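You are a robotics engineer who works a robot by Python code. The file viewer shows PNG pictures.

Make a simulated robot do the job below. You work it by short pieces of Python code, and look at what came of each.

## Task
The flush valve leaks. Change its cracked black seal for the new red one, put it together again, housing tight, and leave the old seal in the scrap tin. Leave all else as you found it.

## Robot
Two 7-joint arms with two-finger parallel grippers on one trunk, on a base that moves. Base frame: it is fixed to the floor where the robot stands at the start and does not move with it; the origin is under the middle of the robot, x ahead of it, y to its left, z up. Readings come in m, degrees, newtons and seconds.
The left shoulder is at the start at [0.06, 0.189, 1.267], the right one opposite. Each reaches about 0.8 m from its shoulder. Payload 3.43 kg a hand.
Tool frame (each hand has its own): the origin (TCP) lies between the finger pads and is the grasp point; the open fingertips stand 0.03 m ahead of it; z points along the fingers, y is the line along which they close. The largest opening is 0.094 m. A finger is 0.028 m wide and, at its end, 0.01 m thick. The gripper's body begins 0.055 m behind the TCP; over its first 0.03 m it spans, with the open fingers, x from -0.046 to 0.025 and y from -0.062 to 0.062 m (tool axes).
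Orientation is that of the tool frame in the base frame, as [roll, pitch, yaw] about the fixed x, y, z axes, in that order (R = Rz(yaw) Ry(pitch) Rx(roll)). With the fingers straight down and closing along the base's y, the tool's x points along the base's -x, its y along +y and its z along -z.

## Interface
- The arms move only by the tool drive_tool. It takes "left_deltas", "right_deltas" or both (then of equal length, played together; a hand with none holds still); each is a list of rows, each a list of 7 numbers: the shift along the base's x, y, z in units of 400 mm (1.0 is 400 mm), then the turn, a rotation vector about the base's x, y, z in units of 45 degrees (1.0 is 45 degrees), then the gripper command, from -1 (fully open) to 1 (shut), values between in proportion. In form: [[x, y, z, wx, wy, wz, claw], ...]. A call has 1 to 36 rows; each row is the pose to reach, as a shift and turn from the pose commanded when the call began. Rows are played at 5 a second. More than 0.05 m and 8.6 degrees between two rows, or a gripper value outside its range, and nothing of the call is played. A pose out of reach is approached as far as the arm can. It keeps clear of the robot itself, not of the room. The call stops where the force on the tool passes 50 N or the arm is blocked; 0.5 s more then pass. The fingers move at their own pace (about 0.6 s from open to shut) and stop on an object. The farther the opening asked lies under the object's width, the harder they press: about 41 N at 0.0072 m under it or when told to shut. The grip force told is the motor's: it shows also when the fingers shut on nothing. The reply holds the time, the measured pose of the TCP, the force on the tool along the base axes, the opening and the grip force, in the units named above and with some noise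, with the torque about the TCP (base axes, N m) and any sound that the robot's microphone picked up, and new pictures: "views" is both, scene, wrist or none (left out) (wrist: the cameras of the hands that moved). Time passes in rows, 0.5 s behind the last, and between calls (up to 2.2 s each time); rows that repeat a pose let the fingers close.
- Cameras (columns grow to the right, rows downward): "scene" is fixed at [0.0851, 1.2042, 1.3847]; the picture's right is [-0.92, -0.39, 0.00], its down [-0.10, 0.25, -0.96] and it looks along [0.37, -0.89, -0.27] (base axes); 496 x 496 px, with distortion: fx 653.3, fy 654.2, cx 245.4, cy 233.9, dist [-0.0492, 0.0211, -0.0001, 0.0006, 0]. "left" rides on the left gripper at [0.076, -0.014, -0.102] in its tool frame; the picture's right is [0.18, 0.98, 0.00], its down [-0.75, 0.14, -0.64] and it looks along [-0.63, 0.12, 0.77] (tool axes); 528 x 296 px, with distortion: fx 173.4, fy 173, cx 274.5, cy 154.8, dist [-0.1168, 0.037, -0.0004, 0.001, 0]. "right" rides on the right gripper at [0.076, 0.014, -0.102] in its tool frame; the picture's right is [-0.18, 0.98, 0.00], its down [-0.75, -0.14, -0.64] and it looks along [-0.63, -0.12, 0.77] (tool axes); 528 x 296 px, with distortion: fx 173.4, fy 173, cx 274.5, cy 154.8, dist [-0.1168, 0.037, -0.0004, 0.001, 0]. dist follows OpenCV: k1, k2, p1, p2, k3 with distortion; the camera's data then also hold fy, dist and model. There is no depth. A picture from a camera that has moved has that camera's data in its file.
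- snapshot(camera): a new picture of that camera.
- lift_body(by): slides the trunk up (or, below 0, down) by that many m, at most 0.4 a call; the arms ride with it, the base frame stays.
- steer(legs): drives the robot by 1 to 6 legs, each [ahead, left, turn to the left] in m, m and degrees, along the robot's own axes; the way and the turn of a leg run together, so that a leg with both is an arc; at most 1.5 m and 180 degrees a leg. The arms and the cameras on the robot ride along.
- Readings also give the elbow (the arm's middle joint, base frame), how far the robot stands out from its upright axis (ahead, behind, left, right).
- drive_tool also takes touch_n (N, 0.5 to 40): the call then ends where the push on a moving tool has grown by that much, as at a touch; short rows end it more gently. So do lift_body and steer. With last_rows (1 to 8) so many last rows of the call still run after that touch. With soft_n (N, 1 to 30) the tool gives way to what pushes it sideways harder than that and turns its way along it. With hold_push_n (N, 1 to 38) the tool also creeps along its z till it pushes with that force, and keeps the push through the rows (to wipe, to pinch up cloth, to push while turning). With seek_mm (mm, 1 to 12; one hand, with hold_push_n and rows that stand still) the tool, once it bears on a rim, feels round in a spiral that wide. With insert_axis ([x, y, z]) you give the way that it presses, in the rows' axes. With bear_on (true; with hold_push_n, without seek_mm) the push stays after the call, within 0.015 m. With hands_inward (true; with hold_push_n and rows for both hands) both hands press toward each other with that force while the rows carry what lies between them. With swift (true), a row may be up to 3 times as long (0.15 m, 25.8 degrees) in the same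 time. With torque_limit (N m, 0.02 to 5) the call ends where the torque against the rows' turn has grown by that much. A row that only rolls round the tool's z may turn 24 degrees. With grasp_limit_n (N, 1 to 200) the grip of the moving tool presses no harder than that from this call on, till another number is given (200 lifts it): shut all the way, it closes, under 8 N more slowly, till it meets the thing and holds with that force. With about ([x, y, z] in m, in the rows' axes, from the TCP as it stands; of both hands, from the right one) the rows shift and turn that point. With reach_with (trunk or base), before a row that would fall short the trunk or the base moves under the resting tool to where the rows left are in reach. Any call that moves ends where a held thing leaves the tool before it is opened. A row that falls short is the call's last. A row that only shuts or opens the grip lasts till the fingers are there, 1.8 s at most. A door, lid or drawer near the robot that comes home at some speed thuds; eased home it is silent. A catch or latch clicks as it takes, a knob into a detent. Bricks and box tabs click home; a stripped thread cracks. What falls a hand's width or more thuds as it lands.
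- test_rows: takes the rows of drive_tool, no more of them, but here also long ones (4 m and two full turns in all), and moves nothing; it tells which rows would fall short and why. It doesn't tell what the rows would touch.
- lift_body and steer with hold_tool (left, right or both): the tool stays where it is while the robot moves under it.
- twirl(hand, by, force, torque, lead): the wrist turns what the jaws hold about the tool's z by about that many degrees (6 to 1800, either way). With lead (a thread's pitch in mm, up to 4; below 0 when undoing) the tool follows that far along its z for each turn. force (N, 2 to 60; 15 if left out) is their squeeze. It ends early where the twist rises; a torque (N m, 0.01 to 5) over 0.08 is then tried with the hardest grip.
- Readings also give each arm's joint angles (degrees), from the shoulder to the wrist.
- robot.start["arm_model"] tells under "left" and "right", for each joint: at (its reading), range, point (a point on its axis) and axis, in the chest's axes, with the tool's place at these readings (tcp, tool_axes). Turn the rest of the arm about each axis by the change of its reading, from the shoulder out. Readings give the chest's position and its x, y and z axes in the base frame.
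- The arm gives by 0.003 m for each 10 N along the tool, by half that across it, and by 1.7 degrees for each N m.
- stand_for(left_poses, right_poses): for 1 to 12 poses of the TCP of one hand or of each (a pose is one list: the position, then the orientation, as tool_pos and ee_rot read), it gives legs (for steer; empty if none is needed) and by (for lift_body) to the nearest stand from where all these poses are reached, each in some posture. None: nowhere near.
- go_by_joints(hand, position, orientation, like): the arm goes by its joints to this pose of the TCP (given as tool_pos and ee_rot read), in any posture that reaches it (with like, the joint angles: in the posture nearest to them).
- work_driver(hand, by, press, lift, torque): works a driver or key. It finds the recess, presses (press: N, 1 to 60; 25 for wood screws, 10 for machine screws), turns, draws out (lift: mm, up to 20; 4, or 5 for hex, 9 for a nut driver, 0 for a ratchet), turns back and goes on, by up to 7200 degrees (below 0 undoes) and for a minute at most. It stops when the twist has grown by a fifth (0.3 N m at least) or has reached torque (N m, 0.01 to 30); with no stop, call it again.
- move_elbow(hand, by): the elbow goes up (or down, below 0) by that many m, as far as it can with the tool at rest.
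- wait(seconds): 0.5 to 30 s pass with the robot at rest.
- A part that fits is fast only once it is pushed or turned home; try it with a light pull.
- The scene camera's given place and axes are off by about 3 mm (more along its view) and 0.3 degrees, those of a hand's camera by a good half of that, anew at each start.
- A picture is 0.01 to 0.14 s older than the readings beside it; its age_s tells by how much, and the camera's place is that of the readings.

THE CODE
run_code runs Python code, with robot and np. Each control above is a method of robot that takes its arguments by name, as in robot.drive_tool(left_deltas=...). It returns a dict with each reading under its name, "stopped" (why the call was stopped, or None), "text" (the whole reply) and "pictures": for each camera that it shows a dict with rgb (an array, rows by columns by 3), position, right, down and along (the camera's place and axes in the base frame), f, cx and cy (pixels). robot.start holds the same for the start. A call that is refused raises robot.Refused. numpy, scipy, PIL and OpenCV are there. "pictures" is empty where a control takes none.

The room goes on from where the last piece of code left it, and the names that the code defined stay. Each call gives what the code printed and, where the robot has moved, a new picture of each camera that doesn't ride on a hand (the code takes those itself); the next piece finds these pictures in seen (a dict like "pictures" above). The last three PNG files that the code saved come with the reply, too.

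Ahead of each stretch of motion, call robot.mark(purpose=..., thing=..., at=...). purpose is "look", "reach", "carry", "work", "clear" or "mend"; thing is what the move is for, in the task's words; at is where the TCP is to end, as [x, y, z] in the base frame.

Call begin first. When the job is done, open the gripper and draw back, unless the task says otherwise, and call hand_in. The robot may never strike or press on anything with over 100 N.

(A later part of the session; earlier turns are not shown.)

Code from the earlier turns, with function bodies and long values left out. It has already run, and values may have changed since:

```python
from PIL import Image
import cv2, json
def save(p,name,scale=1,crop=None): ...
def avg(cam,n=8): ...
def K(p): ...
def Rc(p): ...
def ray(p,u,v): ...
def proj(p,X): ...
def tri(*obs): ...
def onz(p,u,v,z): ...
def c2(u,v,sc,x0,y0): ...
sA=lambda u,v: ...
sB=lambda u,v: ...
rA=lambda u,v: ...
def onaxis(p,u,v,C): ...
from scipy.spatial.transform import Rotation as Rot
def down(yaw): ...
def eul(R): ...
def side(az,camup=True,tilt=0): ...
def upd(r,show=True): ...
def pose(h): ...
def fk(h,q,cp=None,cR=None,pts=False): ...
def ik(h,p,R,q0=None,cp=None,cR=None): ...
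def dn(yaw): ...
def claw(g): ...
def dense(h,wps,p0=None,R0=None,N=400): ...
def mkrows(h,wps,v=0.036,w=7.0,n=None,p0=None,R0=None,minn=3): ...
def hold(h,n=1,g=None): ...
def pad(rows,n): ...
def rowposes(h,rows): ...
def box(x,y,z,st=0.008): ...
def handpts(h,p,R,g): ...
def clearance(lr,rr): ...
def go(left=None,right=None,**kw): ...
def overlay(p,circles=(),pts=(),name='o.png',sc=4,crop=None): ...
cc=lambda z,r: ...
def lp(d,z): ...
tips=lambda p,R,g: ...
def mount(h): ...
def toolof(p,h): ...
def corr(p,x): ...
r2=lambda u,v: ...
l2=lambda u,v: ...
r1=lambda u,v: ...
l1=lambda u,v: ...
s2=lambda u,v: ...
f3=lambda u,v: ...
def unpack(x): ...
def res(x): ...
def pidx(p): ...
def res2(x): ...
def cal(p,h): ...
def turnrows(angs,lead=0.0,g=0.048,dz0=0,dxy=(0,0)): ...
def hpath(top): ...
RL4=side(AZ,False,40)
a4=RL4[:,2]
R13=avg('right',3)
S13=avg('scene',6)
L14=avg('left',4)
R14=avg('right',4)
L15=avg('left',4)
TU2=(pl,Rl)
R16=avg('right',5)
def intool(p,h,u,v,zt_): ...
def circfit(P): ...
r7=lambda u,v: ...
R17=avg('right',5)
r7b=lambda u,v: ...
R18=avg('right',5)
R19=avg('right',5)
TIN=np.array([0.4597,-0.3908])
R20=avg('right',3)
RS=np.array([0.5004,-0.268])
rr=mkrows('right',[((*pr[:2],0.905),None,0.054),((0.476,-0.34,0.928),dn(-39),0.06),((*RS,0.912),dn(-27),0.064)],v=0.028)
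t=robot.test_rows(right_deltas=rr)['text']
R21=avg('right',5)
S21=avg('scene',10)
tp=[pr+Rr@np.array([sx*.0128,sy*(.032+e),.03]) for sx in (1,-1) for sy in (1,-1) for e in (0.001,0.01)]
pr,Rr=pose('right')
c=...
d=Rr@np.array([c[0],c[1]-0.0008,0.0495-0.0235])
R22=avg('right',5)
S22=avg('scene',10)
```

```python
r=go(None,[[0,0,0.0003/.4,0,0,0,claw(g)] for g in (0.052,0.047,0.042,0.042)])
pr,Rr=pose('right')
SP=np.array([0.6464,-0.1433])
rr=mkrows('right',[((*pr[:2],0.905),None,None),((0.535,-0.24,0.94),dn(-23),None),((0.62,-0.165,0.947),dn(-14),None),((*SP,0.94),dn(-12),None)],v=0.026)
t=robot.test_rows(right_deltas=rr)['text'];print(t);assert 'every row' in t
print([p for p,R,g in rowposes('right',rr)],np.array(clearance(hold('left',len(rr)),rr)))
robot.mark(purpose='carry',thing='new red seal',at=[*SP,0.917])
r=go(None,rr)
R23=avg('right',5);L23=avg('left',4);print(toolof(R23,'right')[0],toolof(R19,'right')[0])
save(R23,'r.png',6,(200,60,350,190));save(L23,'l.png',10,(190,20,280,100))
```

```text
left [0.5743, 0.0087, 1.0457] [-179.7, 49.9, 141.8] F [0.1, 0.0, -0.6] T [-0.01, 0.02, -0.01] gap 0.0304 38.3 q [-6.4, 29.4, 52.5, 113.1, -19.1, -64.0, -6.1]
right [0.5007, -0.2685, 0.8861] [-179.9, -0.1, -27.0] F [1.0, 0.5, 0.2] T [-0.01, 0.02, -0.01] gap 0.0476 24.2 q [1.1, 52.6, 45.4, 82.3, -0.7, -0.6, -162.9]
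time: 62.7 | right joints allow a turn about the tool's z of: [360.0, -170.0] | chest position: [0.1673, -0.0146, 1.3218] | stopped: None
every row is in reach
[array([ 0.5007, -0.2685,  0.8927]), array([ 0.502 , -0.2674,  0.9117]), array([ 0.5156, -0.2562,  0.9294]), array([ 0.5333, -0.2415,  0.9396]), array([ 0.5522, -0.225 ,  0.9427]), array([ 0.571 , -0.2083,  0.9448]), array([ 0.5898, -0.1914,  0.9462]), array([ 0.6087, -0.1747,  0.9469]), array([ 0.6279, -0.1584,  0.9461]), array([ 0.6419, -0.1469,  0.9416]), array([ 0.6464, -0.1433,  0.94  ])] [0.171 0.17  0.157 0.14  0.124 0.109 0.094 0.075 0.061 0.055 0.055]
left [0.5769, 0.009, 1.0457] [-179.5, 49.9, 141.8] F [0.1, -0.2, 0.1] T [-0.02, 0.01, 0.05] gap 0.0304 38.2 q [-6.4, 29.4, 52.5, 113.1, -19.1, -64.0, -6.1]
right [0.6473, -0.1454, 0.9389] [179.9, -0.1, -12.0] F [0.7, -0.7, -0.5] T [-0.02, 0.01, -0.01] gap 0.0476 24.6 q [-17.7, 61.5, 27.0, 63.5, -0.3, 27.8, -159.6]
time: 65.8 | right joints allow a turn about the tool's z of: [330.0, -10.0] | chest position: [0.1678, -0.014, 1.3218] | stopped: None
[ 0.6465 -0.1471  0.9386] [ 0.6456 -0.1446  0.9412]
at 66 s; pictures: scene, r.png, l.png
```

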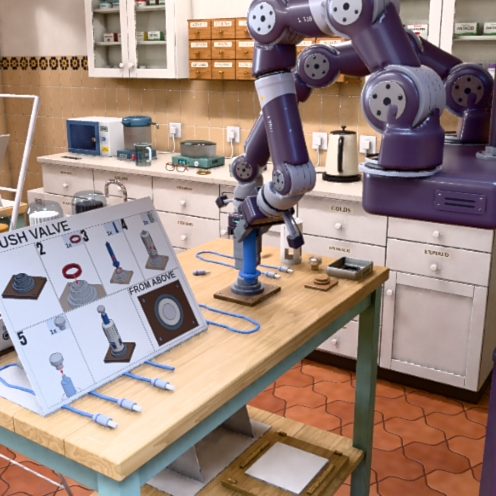

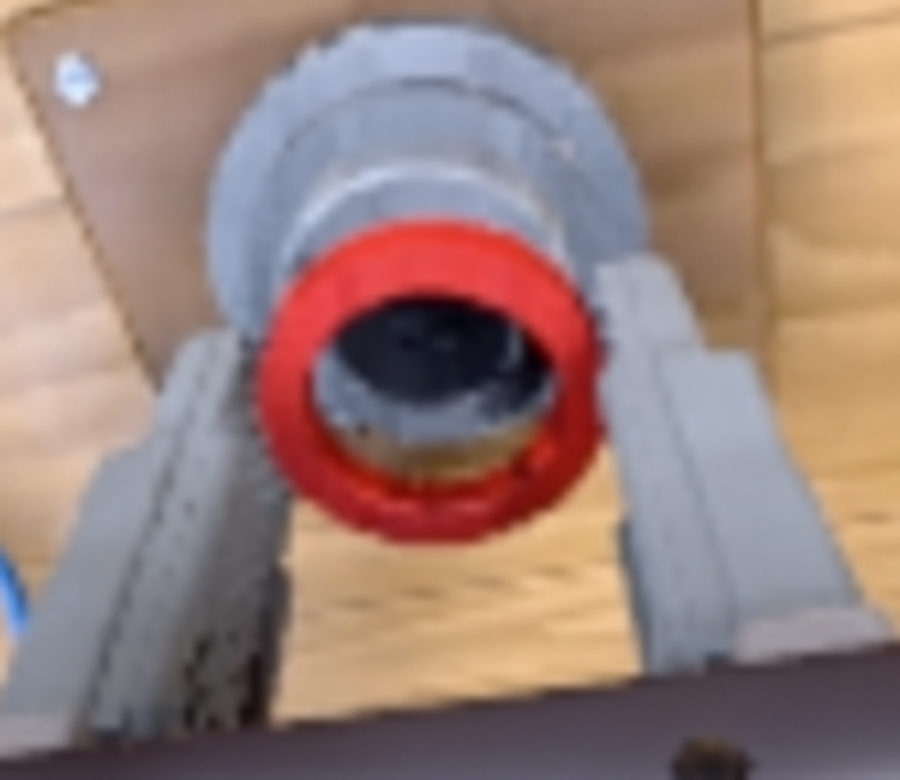

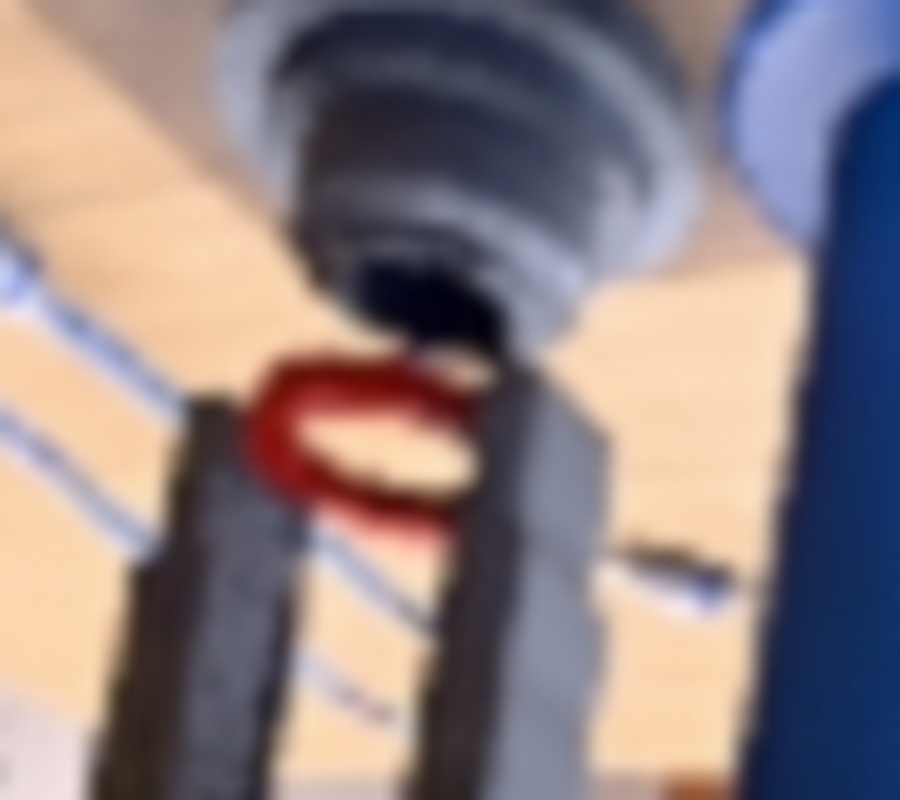

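```python
def rel(p,rot,ztcp,u,v,z):
    """world offset of a point (height z) from the TCP, by the picture alone"""
    T=toolof(p,'right'); o,d=ray(cal(p,'right'),u,v); o=T[1].T@(o-T[0]); d=T[1].T@d
    R=Rot.from_euler('xyz',rot,degrees=True).as_matrix(); R=Rot.from_matrix([R,T[1]]).mean().as_matrix(); o=R@o;d=R@d
    return (o+d*((z-ztcp)-o[2])/d[2])[:2]
def blob(p,u,v,w=3):
    I=p['rgb'][...,2].astype(float); u0,v0=int(round(u)),int(round(v)); a=I[v0-w:v0+w+1,u0-w:u0+w+1]; a=np.clip(a-np.median(I[v0-w-2:v0+w+3,u0-w-2:u0+w+3])-15,0,None); yy,xx=np.mgrid[-w:w+1,-w:w+1]; return u0+(a*xx).sum()/a.sum(),v0+(a*yy).sum()/a.sum()
r6=lambda u,v:c2(u,v,6,200,60)
def flange(p,rot,zt_,c0=(0,0),z=0.860):
    # edge between grey flange and brown plate, along radial lines on the camera's side
    I=cv2.GaussianBlur(p['rgb'].astype(np.float32),(0,0),0.6); F=I[...,2]-I[...,0]
    T=toolof(p,'right');pc=cal(p,'right');out=[]
    for a in np.radians(np.r_[np.arange(-85,-44,5),np.arange(45,86,5),np.arange(-40,41,10)]):
        rs=np.linspace(0.033,0.048,61); X=T[0]+(T[1]@np.c_[rs*np.cos(a),rs*np.sin(a),np.full(61,zt_-z)].T).T; uv=proj(pc,X).astype(np.float32)
        f=cv2.remap(F,uv[None,:,0],uv[None,:,1],cv2.INTER_LINEAR)[0]; g=-np.gradient(f); g=np.clip(g-0.5*g.max(),0,None); k=(g*np.arange(61)).sum()/g.sum()
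        out.append(rel(p,rot,zt_,np.interp(k,np.arange(61),uv[:,0]),np.interp(k,np.arange(61),uv[:,1]),z))
    return circfit(out)
for nm,p,rot,z,s in [('R16',R16,[179.7,.2,-12],.945,c2(118,142,7,200,50)),('R17',R17,[179.7,.5,-11.9],.9163,c2(33,127,7,200,60)),('R18',R18,[180,.3,-11.8],.9164,r6(40,100)),('R19',R19,[179.8,.3,-11.8],.9403,r6(78,60)),('R23',R23,[179.9,-.1,-12],.9388,r6(76,80))]:
    print(nm,rel(p,rot,z,*blob(p,*s),0.8526),flange(p,rot,z))
for nm,p,zz,pts in [('old',R19,.023,[(260,380),(603,370),(440,533),(330,503),(560,480)]),('red',R23,.021,[(258,390),(605,380),(435,543),(320,508),(560,492)])]:
    print(nm,circfit([intool(p,'right',*r6(u,v),zz) for u,v in pts]))
```

```text
R16 [0.0503 0.0439] (array([-0.0007, -0.0019]), np.float64(0.03999910986009169))
R17 [0.0518 0.047 ] (array([0.0009, 0.0019]), np.float64(0.04017971753812401))
R18 [0.0523 0.0456] (array([0.0013, 0.0005]), np.float64(0.0399642017457167))
R19 [0.0524 0.0459] (array([0.0015, 0.0008]), np.float64(0.0400421113680962))
R23 [0.0508 0.0474] (array([0.0001, 0.002 ]), np.float64(0.039936845509172335))
old (array([ 0.0008, -0.0003]), np.float64(0.02390933808839265))
red (array([ 0.0005, -0.0004]), np.float64(0.023980850154160672))
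at 66 s; pictures: none, as the robot has not moved
```

```python
dx,dy=-0.001,0.002
rows=[[dx*min(1,(i+1)/2)/.4,dy*min(1,(i+1)/2)/.4,-z/.4,0,0,0,claw(0.042)] for i,z in enumerate((0.004,0.008,0.012,0.015,0.0175,0.02,0.022,0.024,0.026,0.028))]
r=go(None,rows,touch_n=4)
R24=avg('right',5);L24=avg('left',4)
print(flange(R24,r['right_ee_rot'],r['right_tool_pos'][2]))
save(R24,'r.png',6,(200,60,350,190));save(L24,'l.png',10,(190,20,280,100))
```

```text
left [0.5769, 0.009, 1.0457] [-179.5, 49.9, 141.8] F [-0.4, -0.9, -0.7] T [-0.01, -0.02, 0.0] gap 0.0304 38.0 q [-6.4, 29.4, 52.5, 113.1, -19.1, -64.0, -6.1]
right [0.6461, -0.1407, 0.9149] [179.9, -0.1, -12.0] F [0.5, -0.2, 0.3] T [-0.01, 0.03, 0.02] gap 0.0476 25.1 q [-18.2, 65.6, 26.7, 60.7, -0.4, 26.9, -159.0]
time: 68.3 | right joints allow a turn about the tool's z of: [330.0, -10.0] | chest position: [0.1678, -0.014, 1.3218] | stopped in row 10 (right hand): the force on the tool changed by as much as was asked; the commanded pose now lies on the row's line, as far along as the tool got | stopped: stopped in row 10 (right hand): the force on the tool changed by as much as was asked; the commanded pose now lies on the row's line, as far along as the tool got
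(array([ 0.0015, -0.0009]), np.float64(0.039909566255876605))
at 68 s; pictures: scene, r.png, l.png
```

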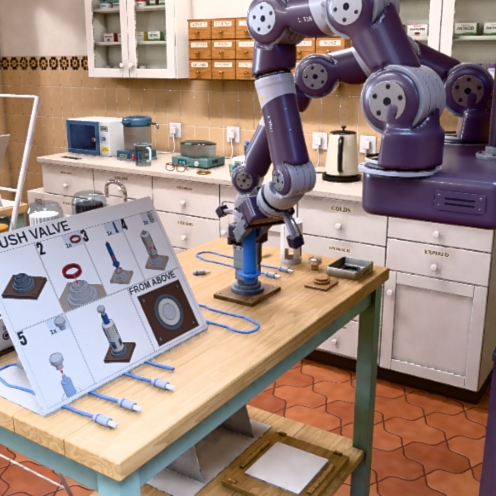

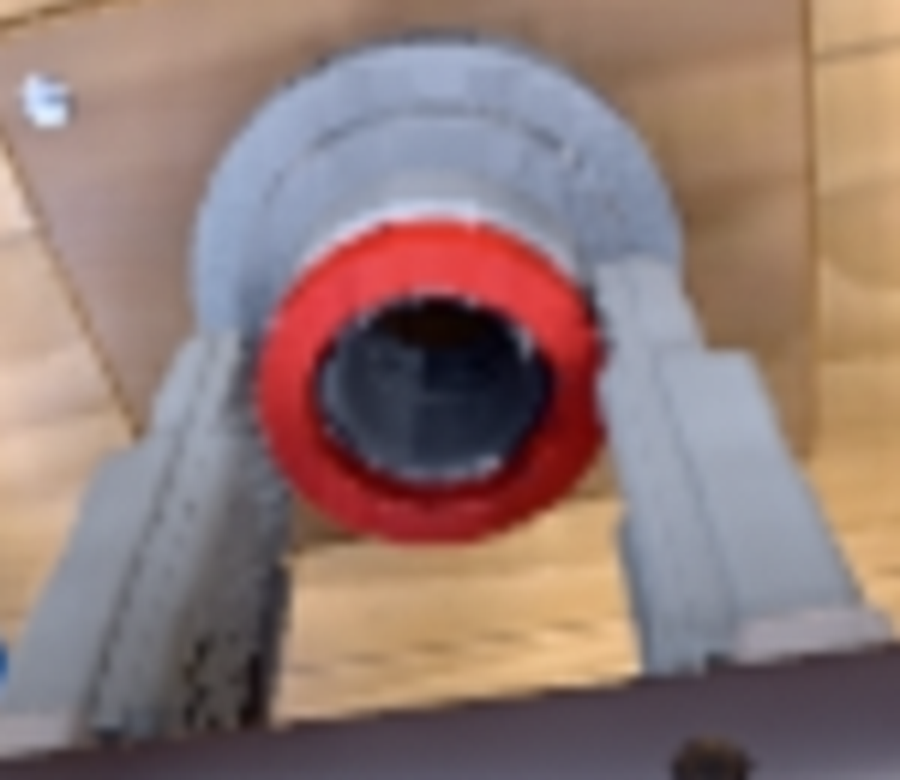

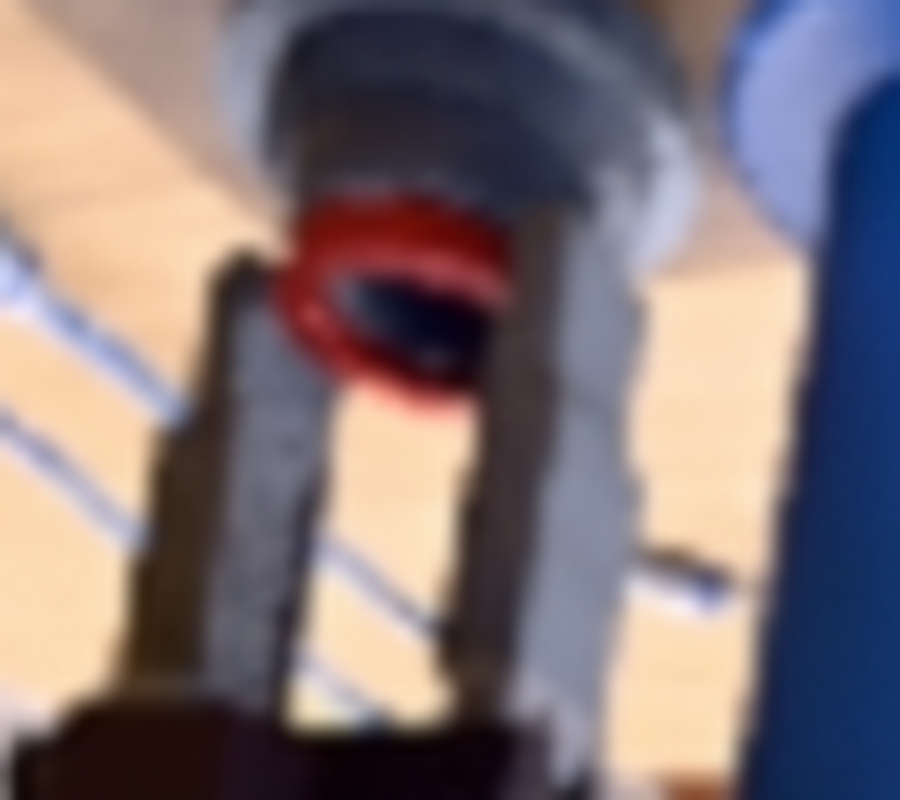

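```python
robot.mark(purpose='clear',thing='new red seal',at=[0.646,-0.142,0.945])
r=go(None,hold('right',2,0.058))
R25=avg('right',5);L25=avg('left',5);S25=avg('scene',6)
save(R25,'r.png',7,(200,60,350,190));save(L25,'l.png',10,(190,20,280,100))
print(circfit([intool(R25,'right',*r7b(u,v),0.021) for u,v in [(300,450),(712,440),(505,632)]]))
```

```text
left [0.5768, 0.009, 1.0458] [-179.5, 49.9, 141.8] F [1.1, -0.6, -0.7] T [0.04, 0.04, 0.01] gap 0.0304 38.2 q [-6.4, 29.4, 52.5, 113.1, -19.1, -64.0, -6.1]
right [0.6461, -0.1409, 0.9149] [179.9, -0.1, -12.0] F [0.0, -0.9, -0.1] T [0.01, -0.03, 0.02] gap 0.0581 0.1 q [-18.2, 65.6, 26.6, 60.7, -0.4, 27.0, -159.1]
time: 69.0 | right joints allow a turn about the tool's z of: [330.0, -10.0] | chest position: [0.1677, -0.014, 1.3218] | stopped: None
(array([0.0009, 0.0001]), np.float64(0.02435851695340577))
at 69 s; pictures: scene, r.png, l.png
```

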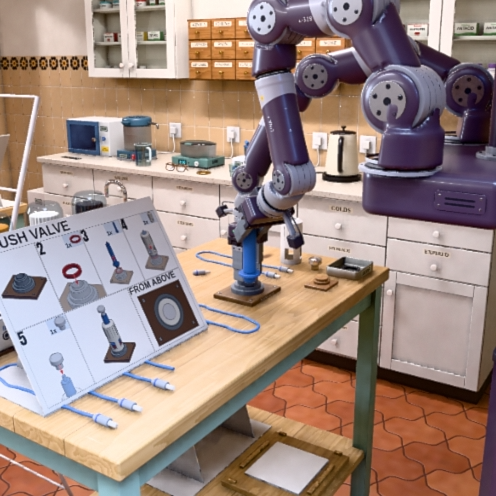

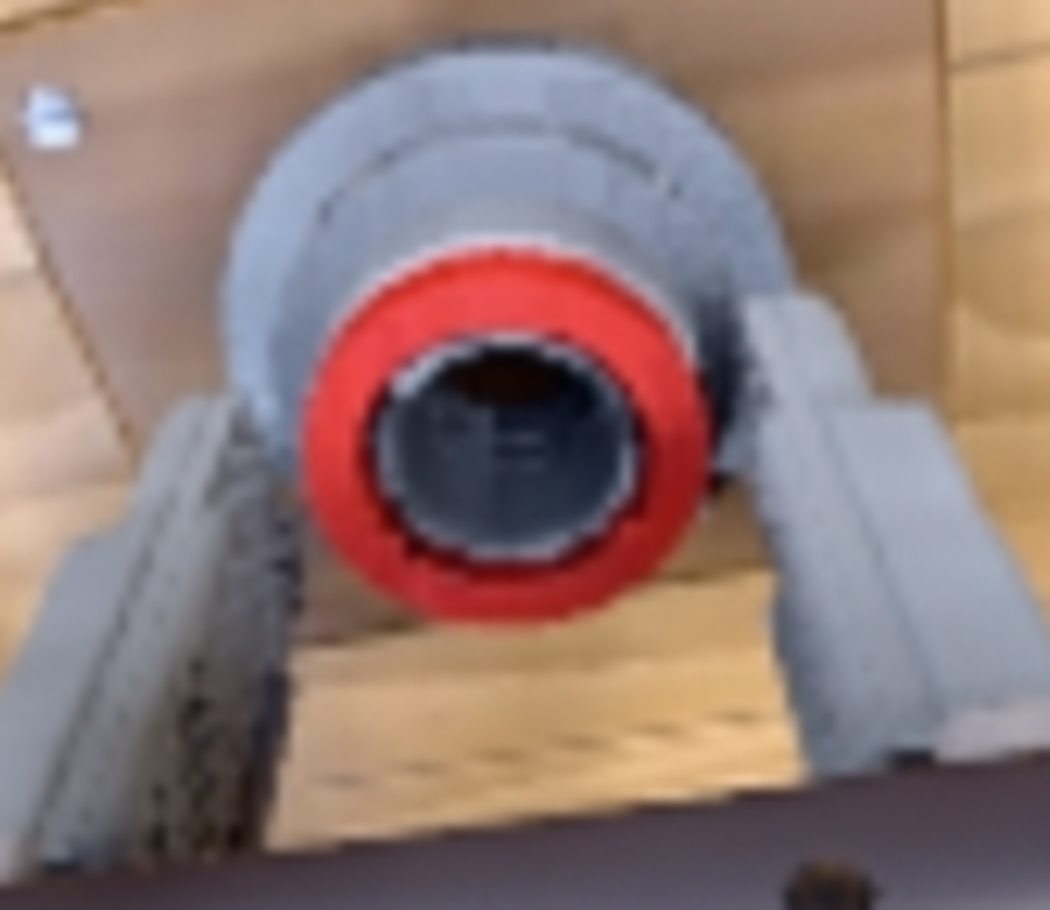

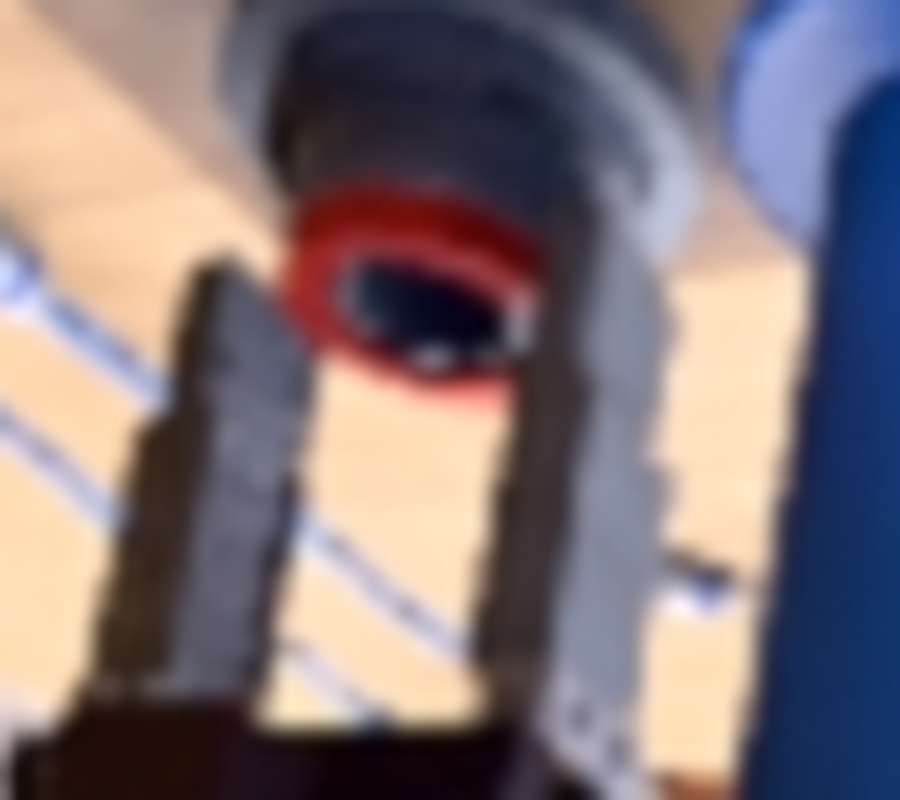

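```python
pr,Rr=pose('right');pl,Rl=pose('left')
HP2=np.array([0.6343,-0.4246])
rr=mkrows('right',[((*pr[:2],0.945),None,0.06),((0.643,-0.23,1.005),dn(-21),0.072),((0.636,-0.39,1.022),dn(-40),0.078),((*HP2,0.995),dn(-44),0.078),((*HP2,0.9662),dn(-44),0.076)],v=0.03)
lr=hold('left',5)+mkrows('left',[(TU2[0]+[-0.012,0.025,0],TU2[1],None),(np.r_[0.6408,-0.1372,1.03],TU2[1],None)],v=0.024)
n=max(len(lr),len(rr));lr=pad(lr,n);rr=pad(rr,n)
print(n,np.array(clearance(lr,rr)));t=robot.test_rows(left_deltas=lr,right_deltas=rr)['text'];print(t)
assert 'every row' in t
robot.mark(purpose='carry',thing='tube of the flush valve',at=[0.6408,-0.1372,0.9955])
r=go(lr,rr)
L26=avg('left',5);R26=avg('right',5);S26=avg('scene',8)
print(toolof(L26,'left')[0],toolof(L15,'left')[0],toolof(L14,'left')[0])
save(L26,'l.png',4,(170,0,370,200));save(S26,'s.png',12,(210,235,290,310))
Image.fromarray(np.hstack([R14['rgb'][40:190,200:350],R26['rgb'][40:190,200:350]])).resize((1500,750),Image.BICUBIC).save('r.png')
```

```text
15 [0.053 0.05  0.062 0.084 0.11  0.132 0.143 0.149 0.156 0.163 0.171 0.177
 0.18  0.174 0.174]
every row is in reach
left [0.641, -0.1374, 1.0284] [-179.7, 49.9, 141.7] F [0.4, -0.3, -0.3] T [0.0, 0.0, 0.0] gap 0.0304 38.7 q [-28.2, 41.8, 40.5, 92.1, -0.9, -44.4, 0.3]
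right [0.6325, -0.426, 0.9672] [179.8, 0.1, -43.9] F [0.0, 0.1, -0.1] T [0.0, 0.02, -0.01] gap 0.0768 0.1 q [16.5, 62.7, 22.7, 58.9, -0.2, 35.8, -161.9]
time: 73.4 | left joints allow a turn about the tool's z of: [170.0, -170.0] | right joints allow a turn about the tool's z of: [330.0, -10.0] | chest position: [0.1673, -0.0149, 1.3226] | stopped: None
[ 0.6392 -0.1379  1.0279] [ 0.6397 -0.1351  1.0438] [ 0.6395 -0.1364  0.9959]
at 73 s; pictures: scene, l.png, s.png, r.png
```

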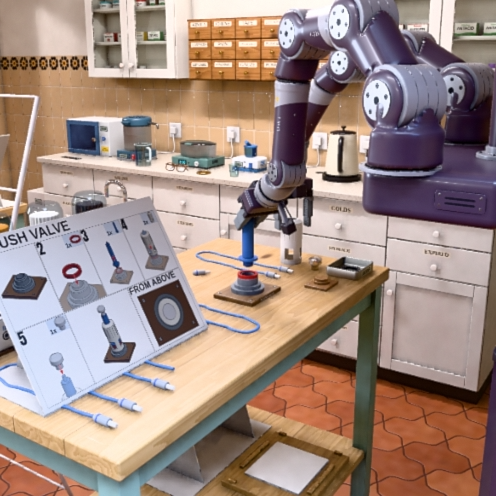

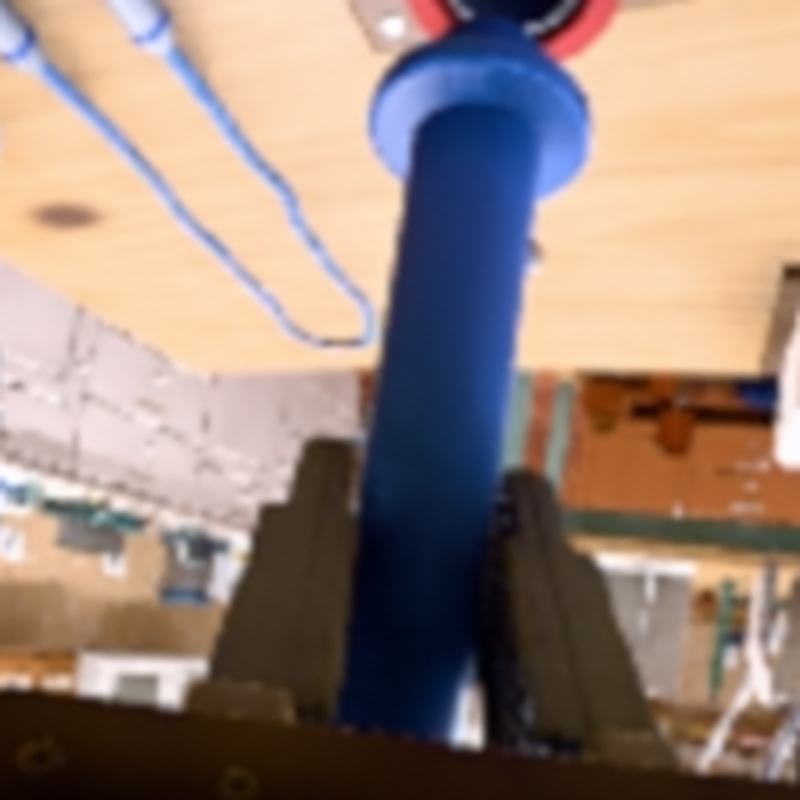

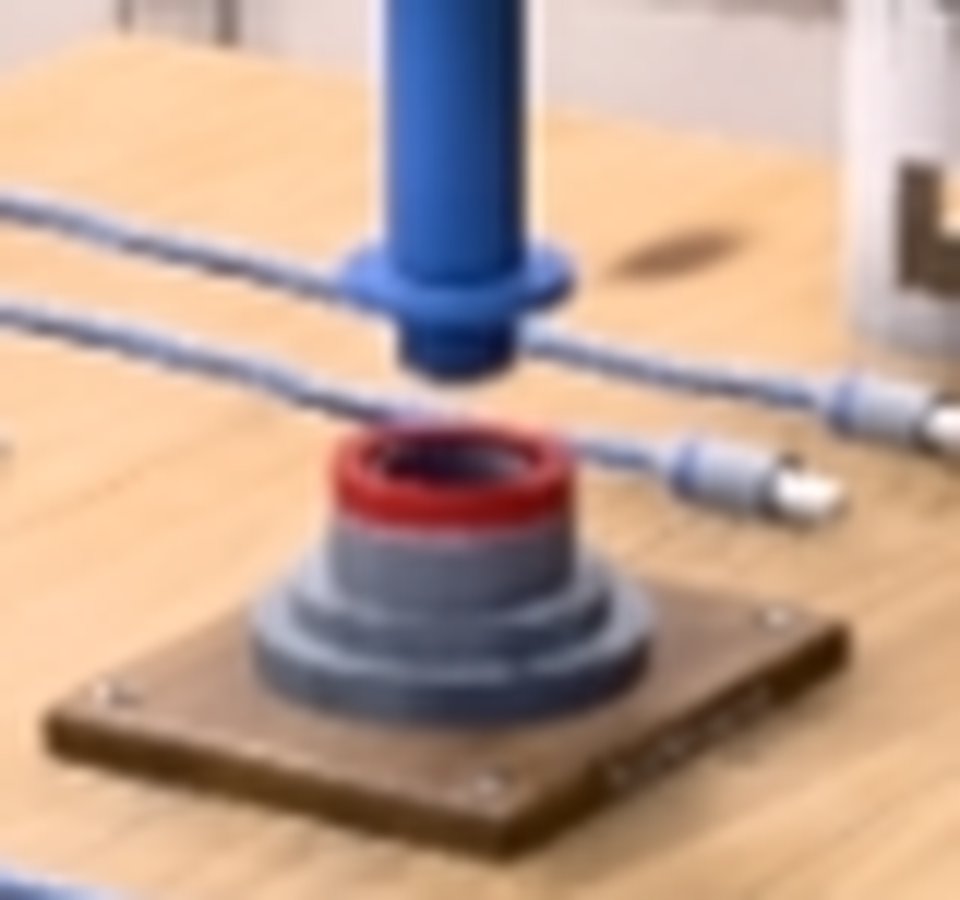

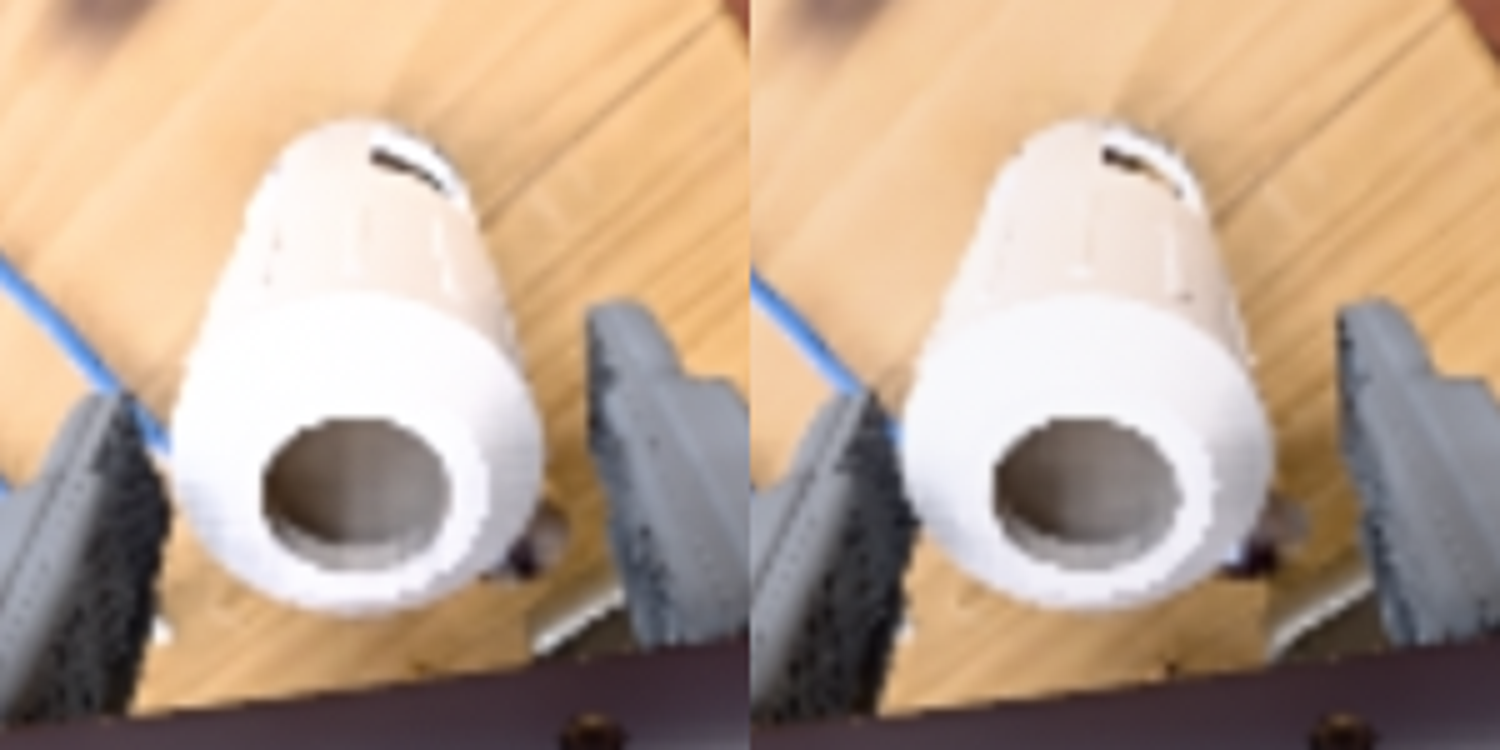

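```python
robot.mark(purpose='carry',thing='tube of the flush valve',at=[0.6408,-0.1372,0.9955])
r=go([[0,0,-z/.4,0,0,0,claw(0.019)] for z in (0.004,0.009,0.014,0.019,0.024,0.028,0.031,0.034,0.037,0.039)],None,touch_n=5)
L27=avg('left',5);S27=avg('scene',8)
Image.fromarray(np.hstack([L14['rgb'][0:130,220:360],L27['rgb'][0:130,220:360]])).resize((1400,650),Image.BICUBIC).save('l.png')
Image.fromarray(np.hstack([S13['rgb'][245:305,220:280],S27['rgb'][245:305,220:280]])).resize((1440,720),Image.BICUBIC).save('s.png')
```

```text
left [0.6398, -0.1382, 0.9957] [179.8, 49.8, 141.3] F [1.1, 1.4, -0.5] T [0.14, -0.15, 0.01] gap 0.0304 38.2 q [-28.4, 48.0, 41.1, 87.4, -0.3, -46.6, -0.2]
right [0.6327, -0.4265, 0.9667] [179.8, 0.1, -43.9] F [0.4, -0.4, -0.8] T [0.01, -0.02, -0.01] gap 0.0768 0.1 q [16.5, 62.7, 22.7, 58.9, -0.2, 35.7, -161.9]
time: 76.0 | left joints allow a turn about the tool's z of: [170.0, -170.0] | chest position: [0.1676, -0.0147, 1.3226] | stopped in row 10 (left hand): the force on the tool changed by as much as was asked; the commanded pose now lies on the row's line, as far along as the tool got | stopped: stopped in row 10 (left hand): the force on the tool changed by as much as was asked; the commanded pose now lies on the row's line, as far along as the tool got
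at 76 s; pictures: scene, l.png, s.png
```

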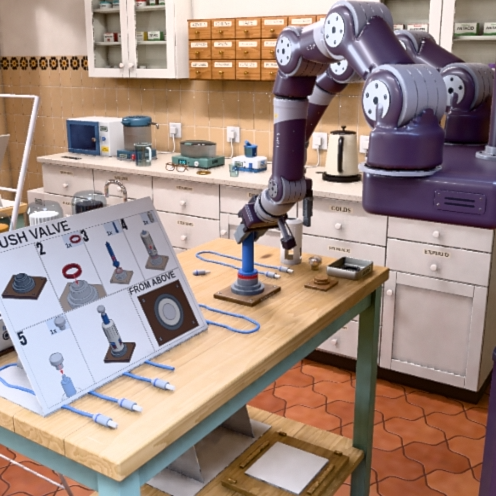

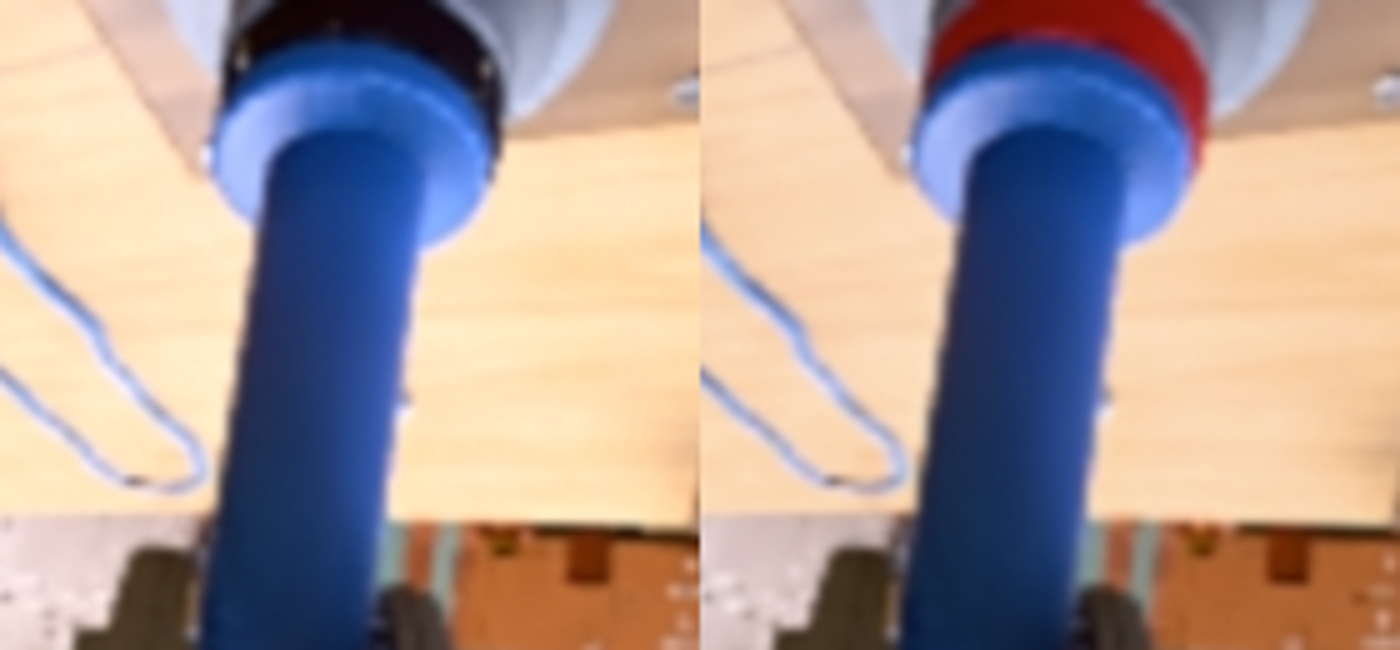

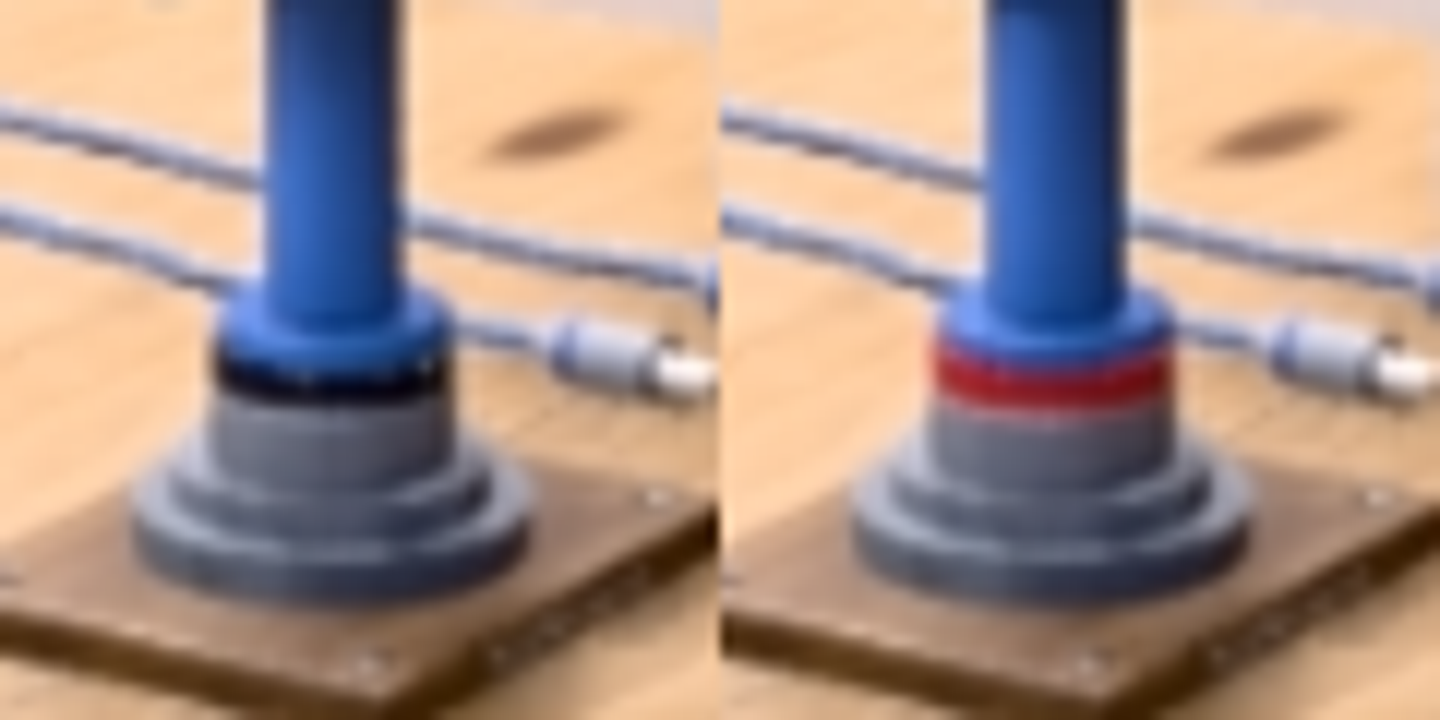

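```python
robot.mark(purpose='reach',thing='housing of the flush valve',at=[*HP2,0.9657])
lr=[[0,0,0,0,0,0,claw(g)] for g in (0.036,0.05,0.056,0.056,0.056)]
rr=[[0.0016*k/.4,0.0016*k/.4,-0.001*k/.4,0,0,0,claw(g)] for k,g in ((0.7,0.072),(1,0.064),(1,0.048),(1,0.048),(1,0.048))]
r=go(lr,rr)
R28=avg('right',5);L28=avg('left',4)
Image.fromarray(np.hstack([R13['rgb'][40:190,200:350],R28['rgb'][40:190,200:350]])).resize((1500,750),Image.BICUBIC).save('r.png')
pr,Rr=pose('right');pl,Rl=pose('left')
A0=np.array([0.6466,-0.1422])
rr=mkrows('right',[((*pr[:2],1.0),None,None),((0.636,-0.385,1.09),dn(-39),None),((0.64,-0.28,1.18),dn(-26),None),((0.645,-0.18,1.203),dn(-12),None),((*A0,1.192),dn(-7),None)],v=0.03)
lr=mkrows('left',[(pl-0.07*a4,RL4,0.058),(lp(0.155,1.055),RL4,0.058)],v=0.025)
n=max(len(lr),len(rr));lr=pad(lr,n);rr=pad(rr,n)
print(n,np.array(clearance(lr,rr)));t=robot.test_rows(left_deltas=lr,right_deltas=rr)['text'];print(t)
print([p for p,R,g in rowposes('right',rr)])
```

```text
left [0.6393, -0.1384, 0.9956] [-179.7, 49.5, 141.7] F [-0.6, -0.4, -0.8] T [-0.01, 0.0, 0.0] gap 0.0554 0.0 q [-28.3, 47.9, 41.0, 87.5, -0.7, -46.1, 0.3]
right [0.6339, -0.4248, 0.9655] [179.8, 0.3, -44.0] F [0.5, -0.6, 0.2] T [-0.02, 0.01, -0.01] gap 0.058 41.3 q [16.3, 63.2, 22.5, 58.4, -0.1, 36.1, -161.8]
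time: 77.5 | left joints allow a turn about the tool's z of: [170.0, -170.0] | right joints allow a turn about the tool's z of: [330.0, -10.0] | chest position: [0.1674, -0.015, 1.3226] | stopped: None
16 [0.165 0.175 0.187 0.196 0.207 0.22  0.234 0.238 0.23  0.216 0.202 0.191
 0.18  0.161 0.147 0.142]
every row is in reach
[array([ 0.6339, -0.4248,  0.9733]), array([ 0.6339, -0.4248,  0.9961]), array([ 0.6341, -0.4205,  1.0254]), array([ 0.6348, -0.4085,  1.0527]), array([ 0.6356, -0.393 ,  1.0781]), array([ 0.6364, -0.3759,  1.1026]), array([ 0.6371, -0.3565,  1.1252]), array([ 0.6379, -0.3349,  1.1457]), array([ 0.6388, -0.3111,  1.1637]), array([ 0.6398, -0.285 ,  1.178 ]), array([ 0.6411, -0.257 ,  1.1882]), array([ 0.6426, -0.2284,  1.1964]), array([ 0.6441, -0.1991,  1.2018]), array([ 0.6455, -0.1695,  1.2018]), array([ 0.6463, -0.1487,  1.1948]), array([ 0.6466, -0.1422,  1.192 ])]
at 78 s; pictures: scene, r.png
```

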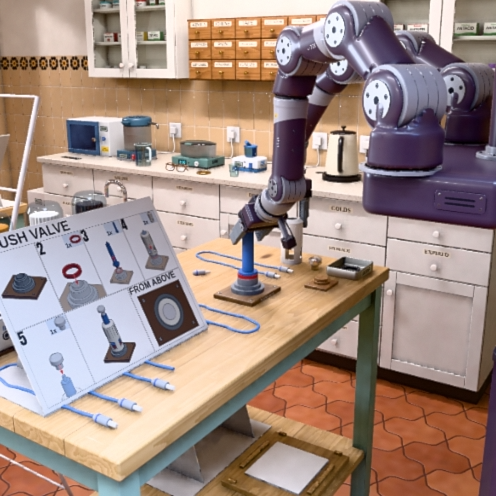

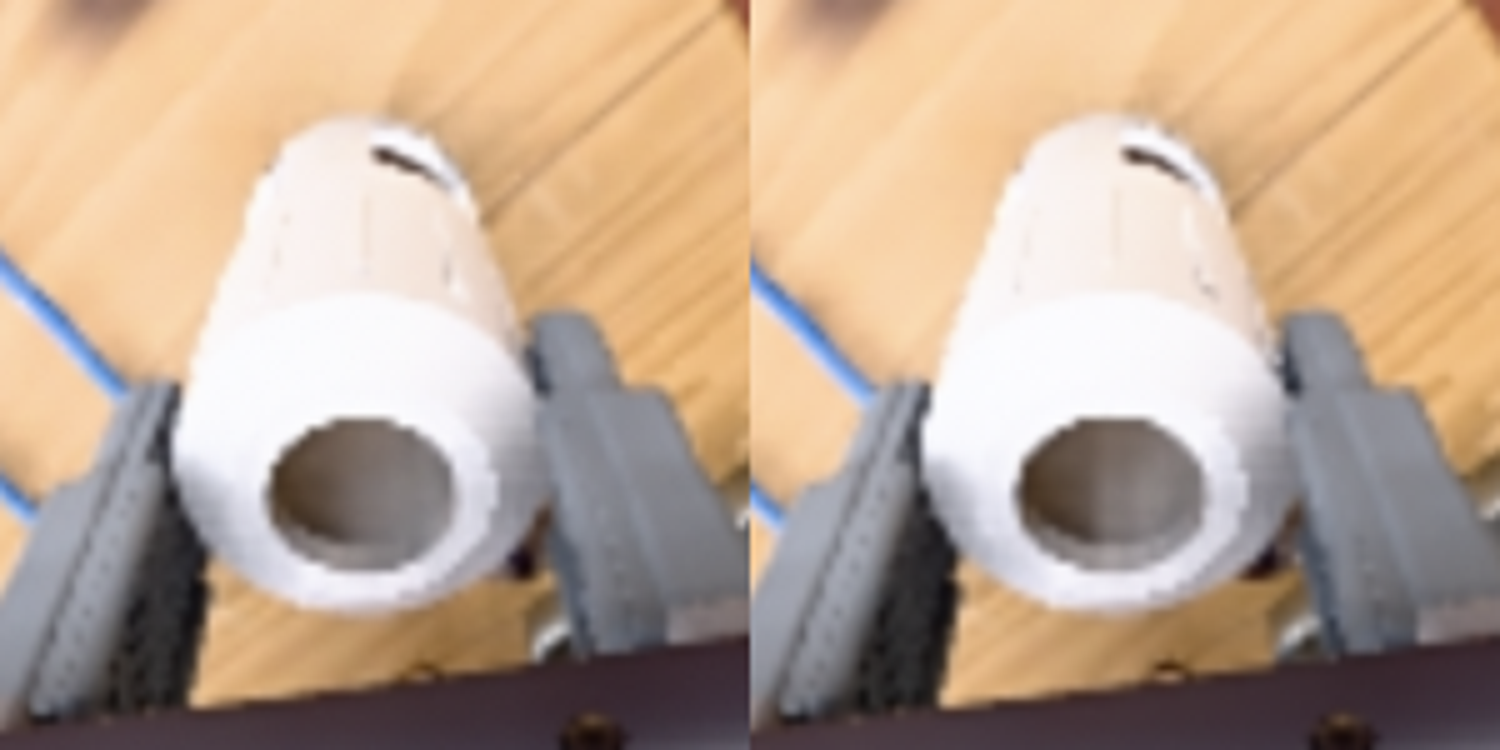

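```python
last=np.array(rr[-1]); rr2=rr+[list(last+[0,0,-z/.4,0,0,0,0]) for z in (0.006,0.02,0.042,0.066,0.09,0.108,0.116)]
lr2=pad(lr,len(rr2))
t=robot.test_rows(left_deltas=lr2,right_deltas=rr2)['text'];print(t);assert 'every row' in t
robot.mark(purpose='carry',thing='housing of the flush valve',at=[*A0,1.001])
r=go(lr2,rr2)
R29=avg('right',5);L29=avg('left',5);S29=avg('scene',8)
print(toolof(R29,'right')[0])
save(R29,'r.png',5,(180,20,380,200));save(L29,'l.png',5,(170,0,370,200));save(S29,'s.png',7,(200,170,340,310))
```

```text
every row is in reach
left [0.525, -0.0443, 1.0562] [179.8, 50.1, 141.4] F [-0.6, -0.1, 0.7] T [0.0, -0.03, 0.07] gap 0.0572 0.1 q [-27.6, 25.4, 55.7, 116.5, -0.9, -67.8, -0.5]
right [0.6457, -0.1418, 1.0757] [180.0, -0.2, -7.2] F [-0.8, 0.1, 0.5] T [0.01, 0.01, 0.02] gap 0.058 41.2 q [-18.3, 40.4, 26.2, 75.5, -0.1, 37.5, -164.1]
time: 83.3 | left joints allow a turn about the tool's z of: [170.0, -170.0] | right joints allow a turn about the tool's z of: [330.0, 0.0] | chest position: [0.1668, -0.0138, 1.3222] | stopped: None
[ 0.6466 -0.1418  1.0764]
at 83 s; pictures: scene, r.png, l.png, s.png
```

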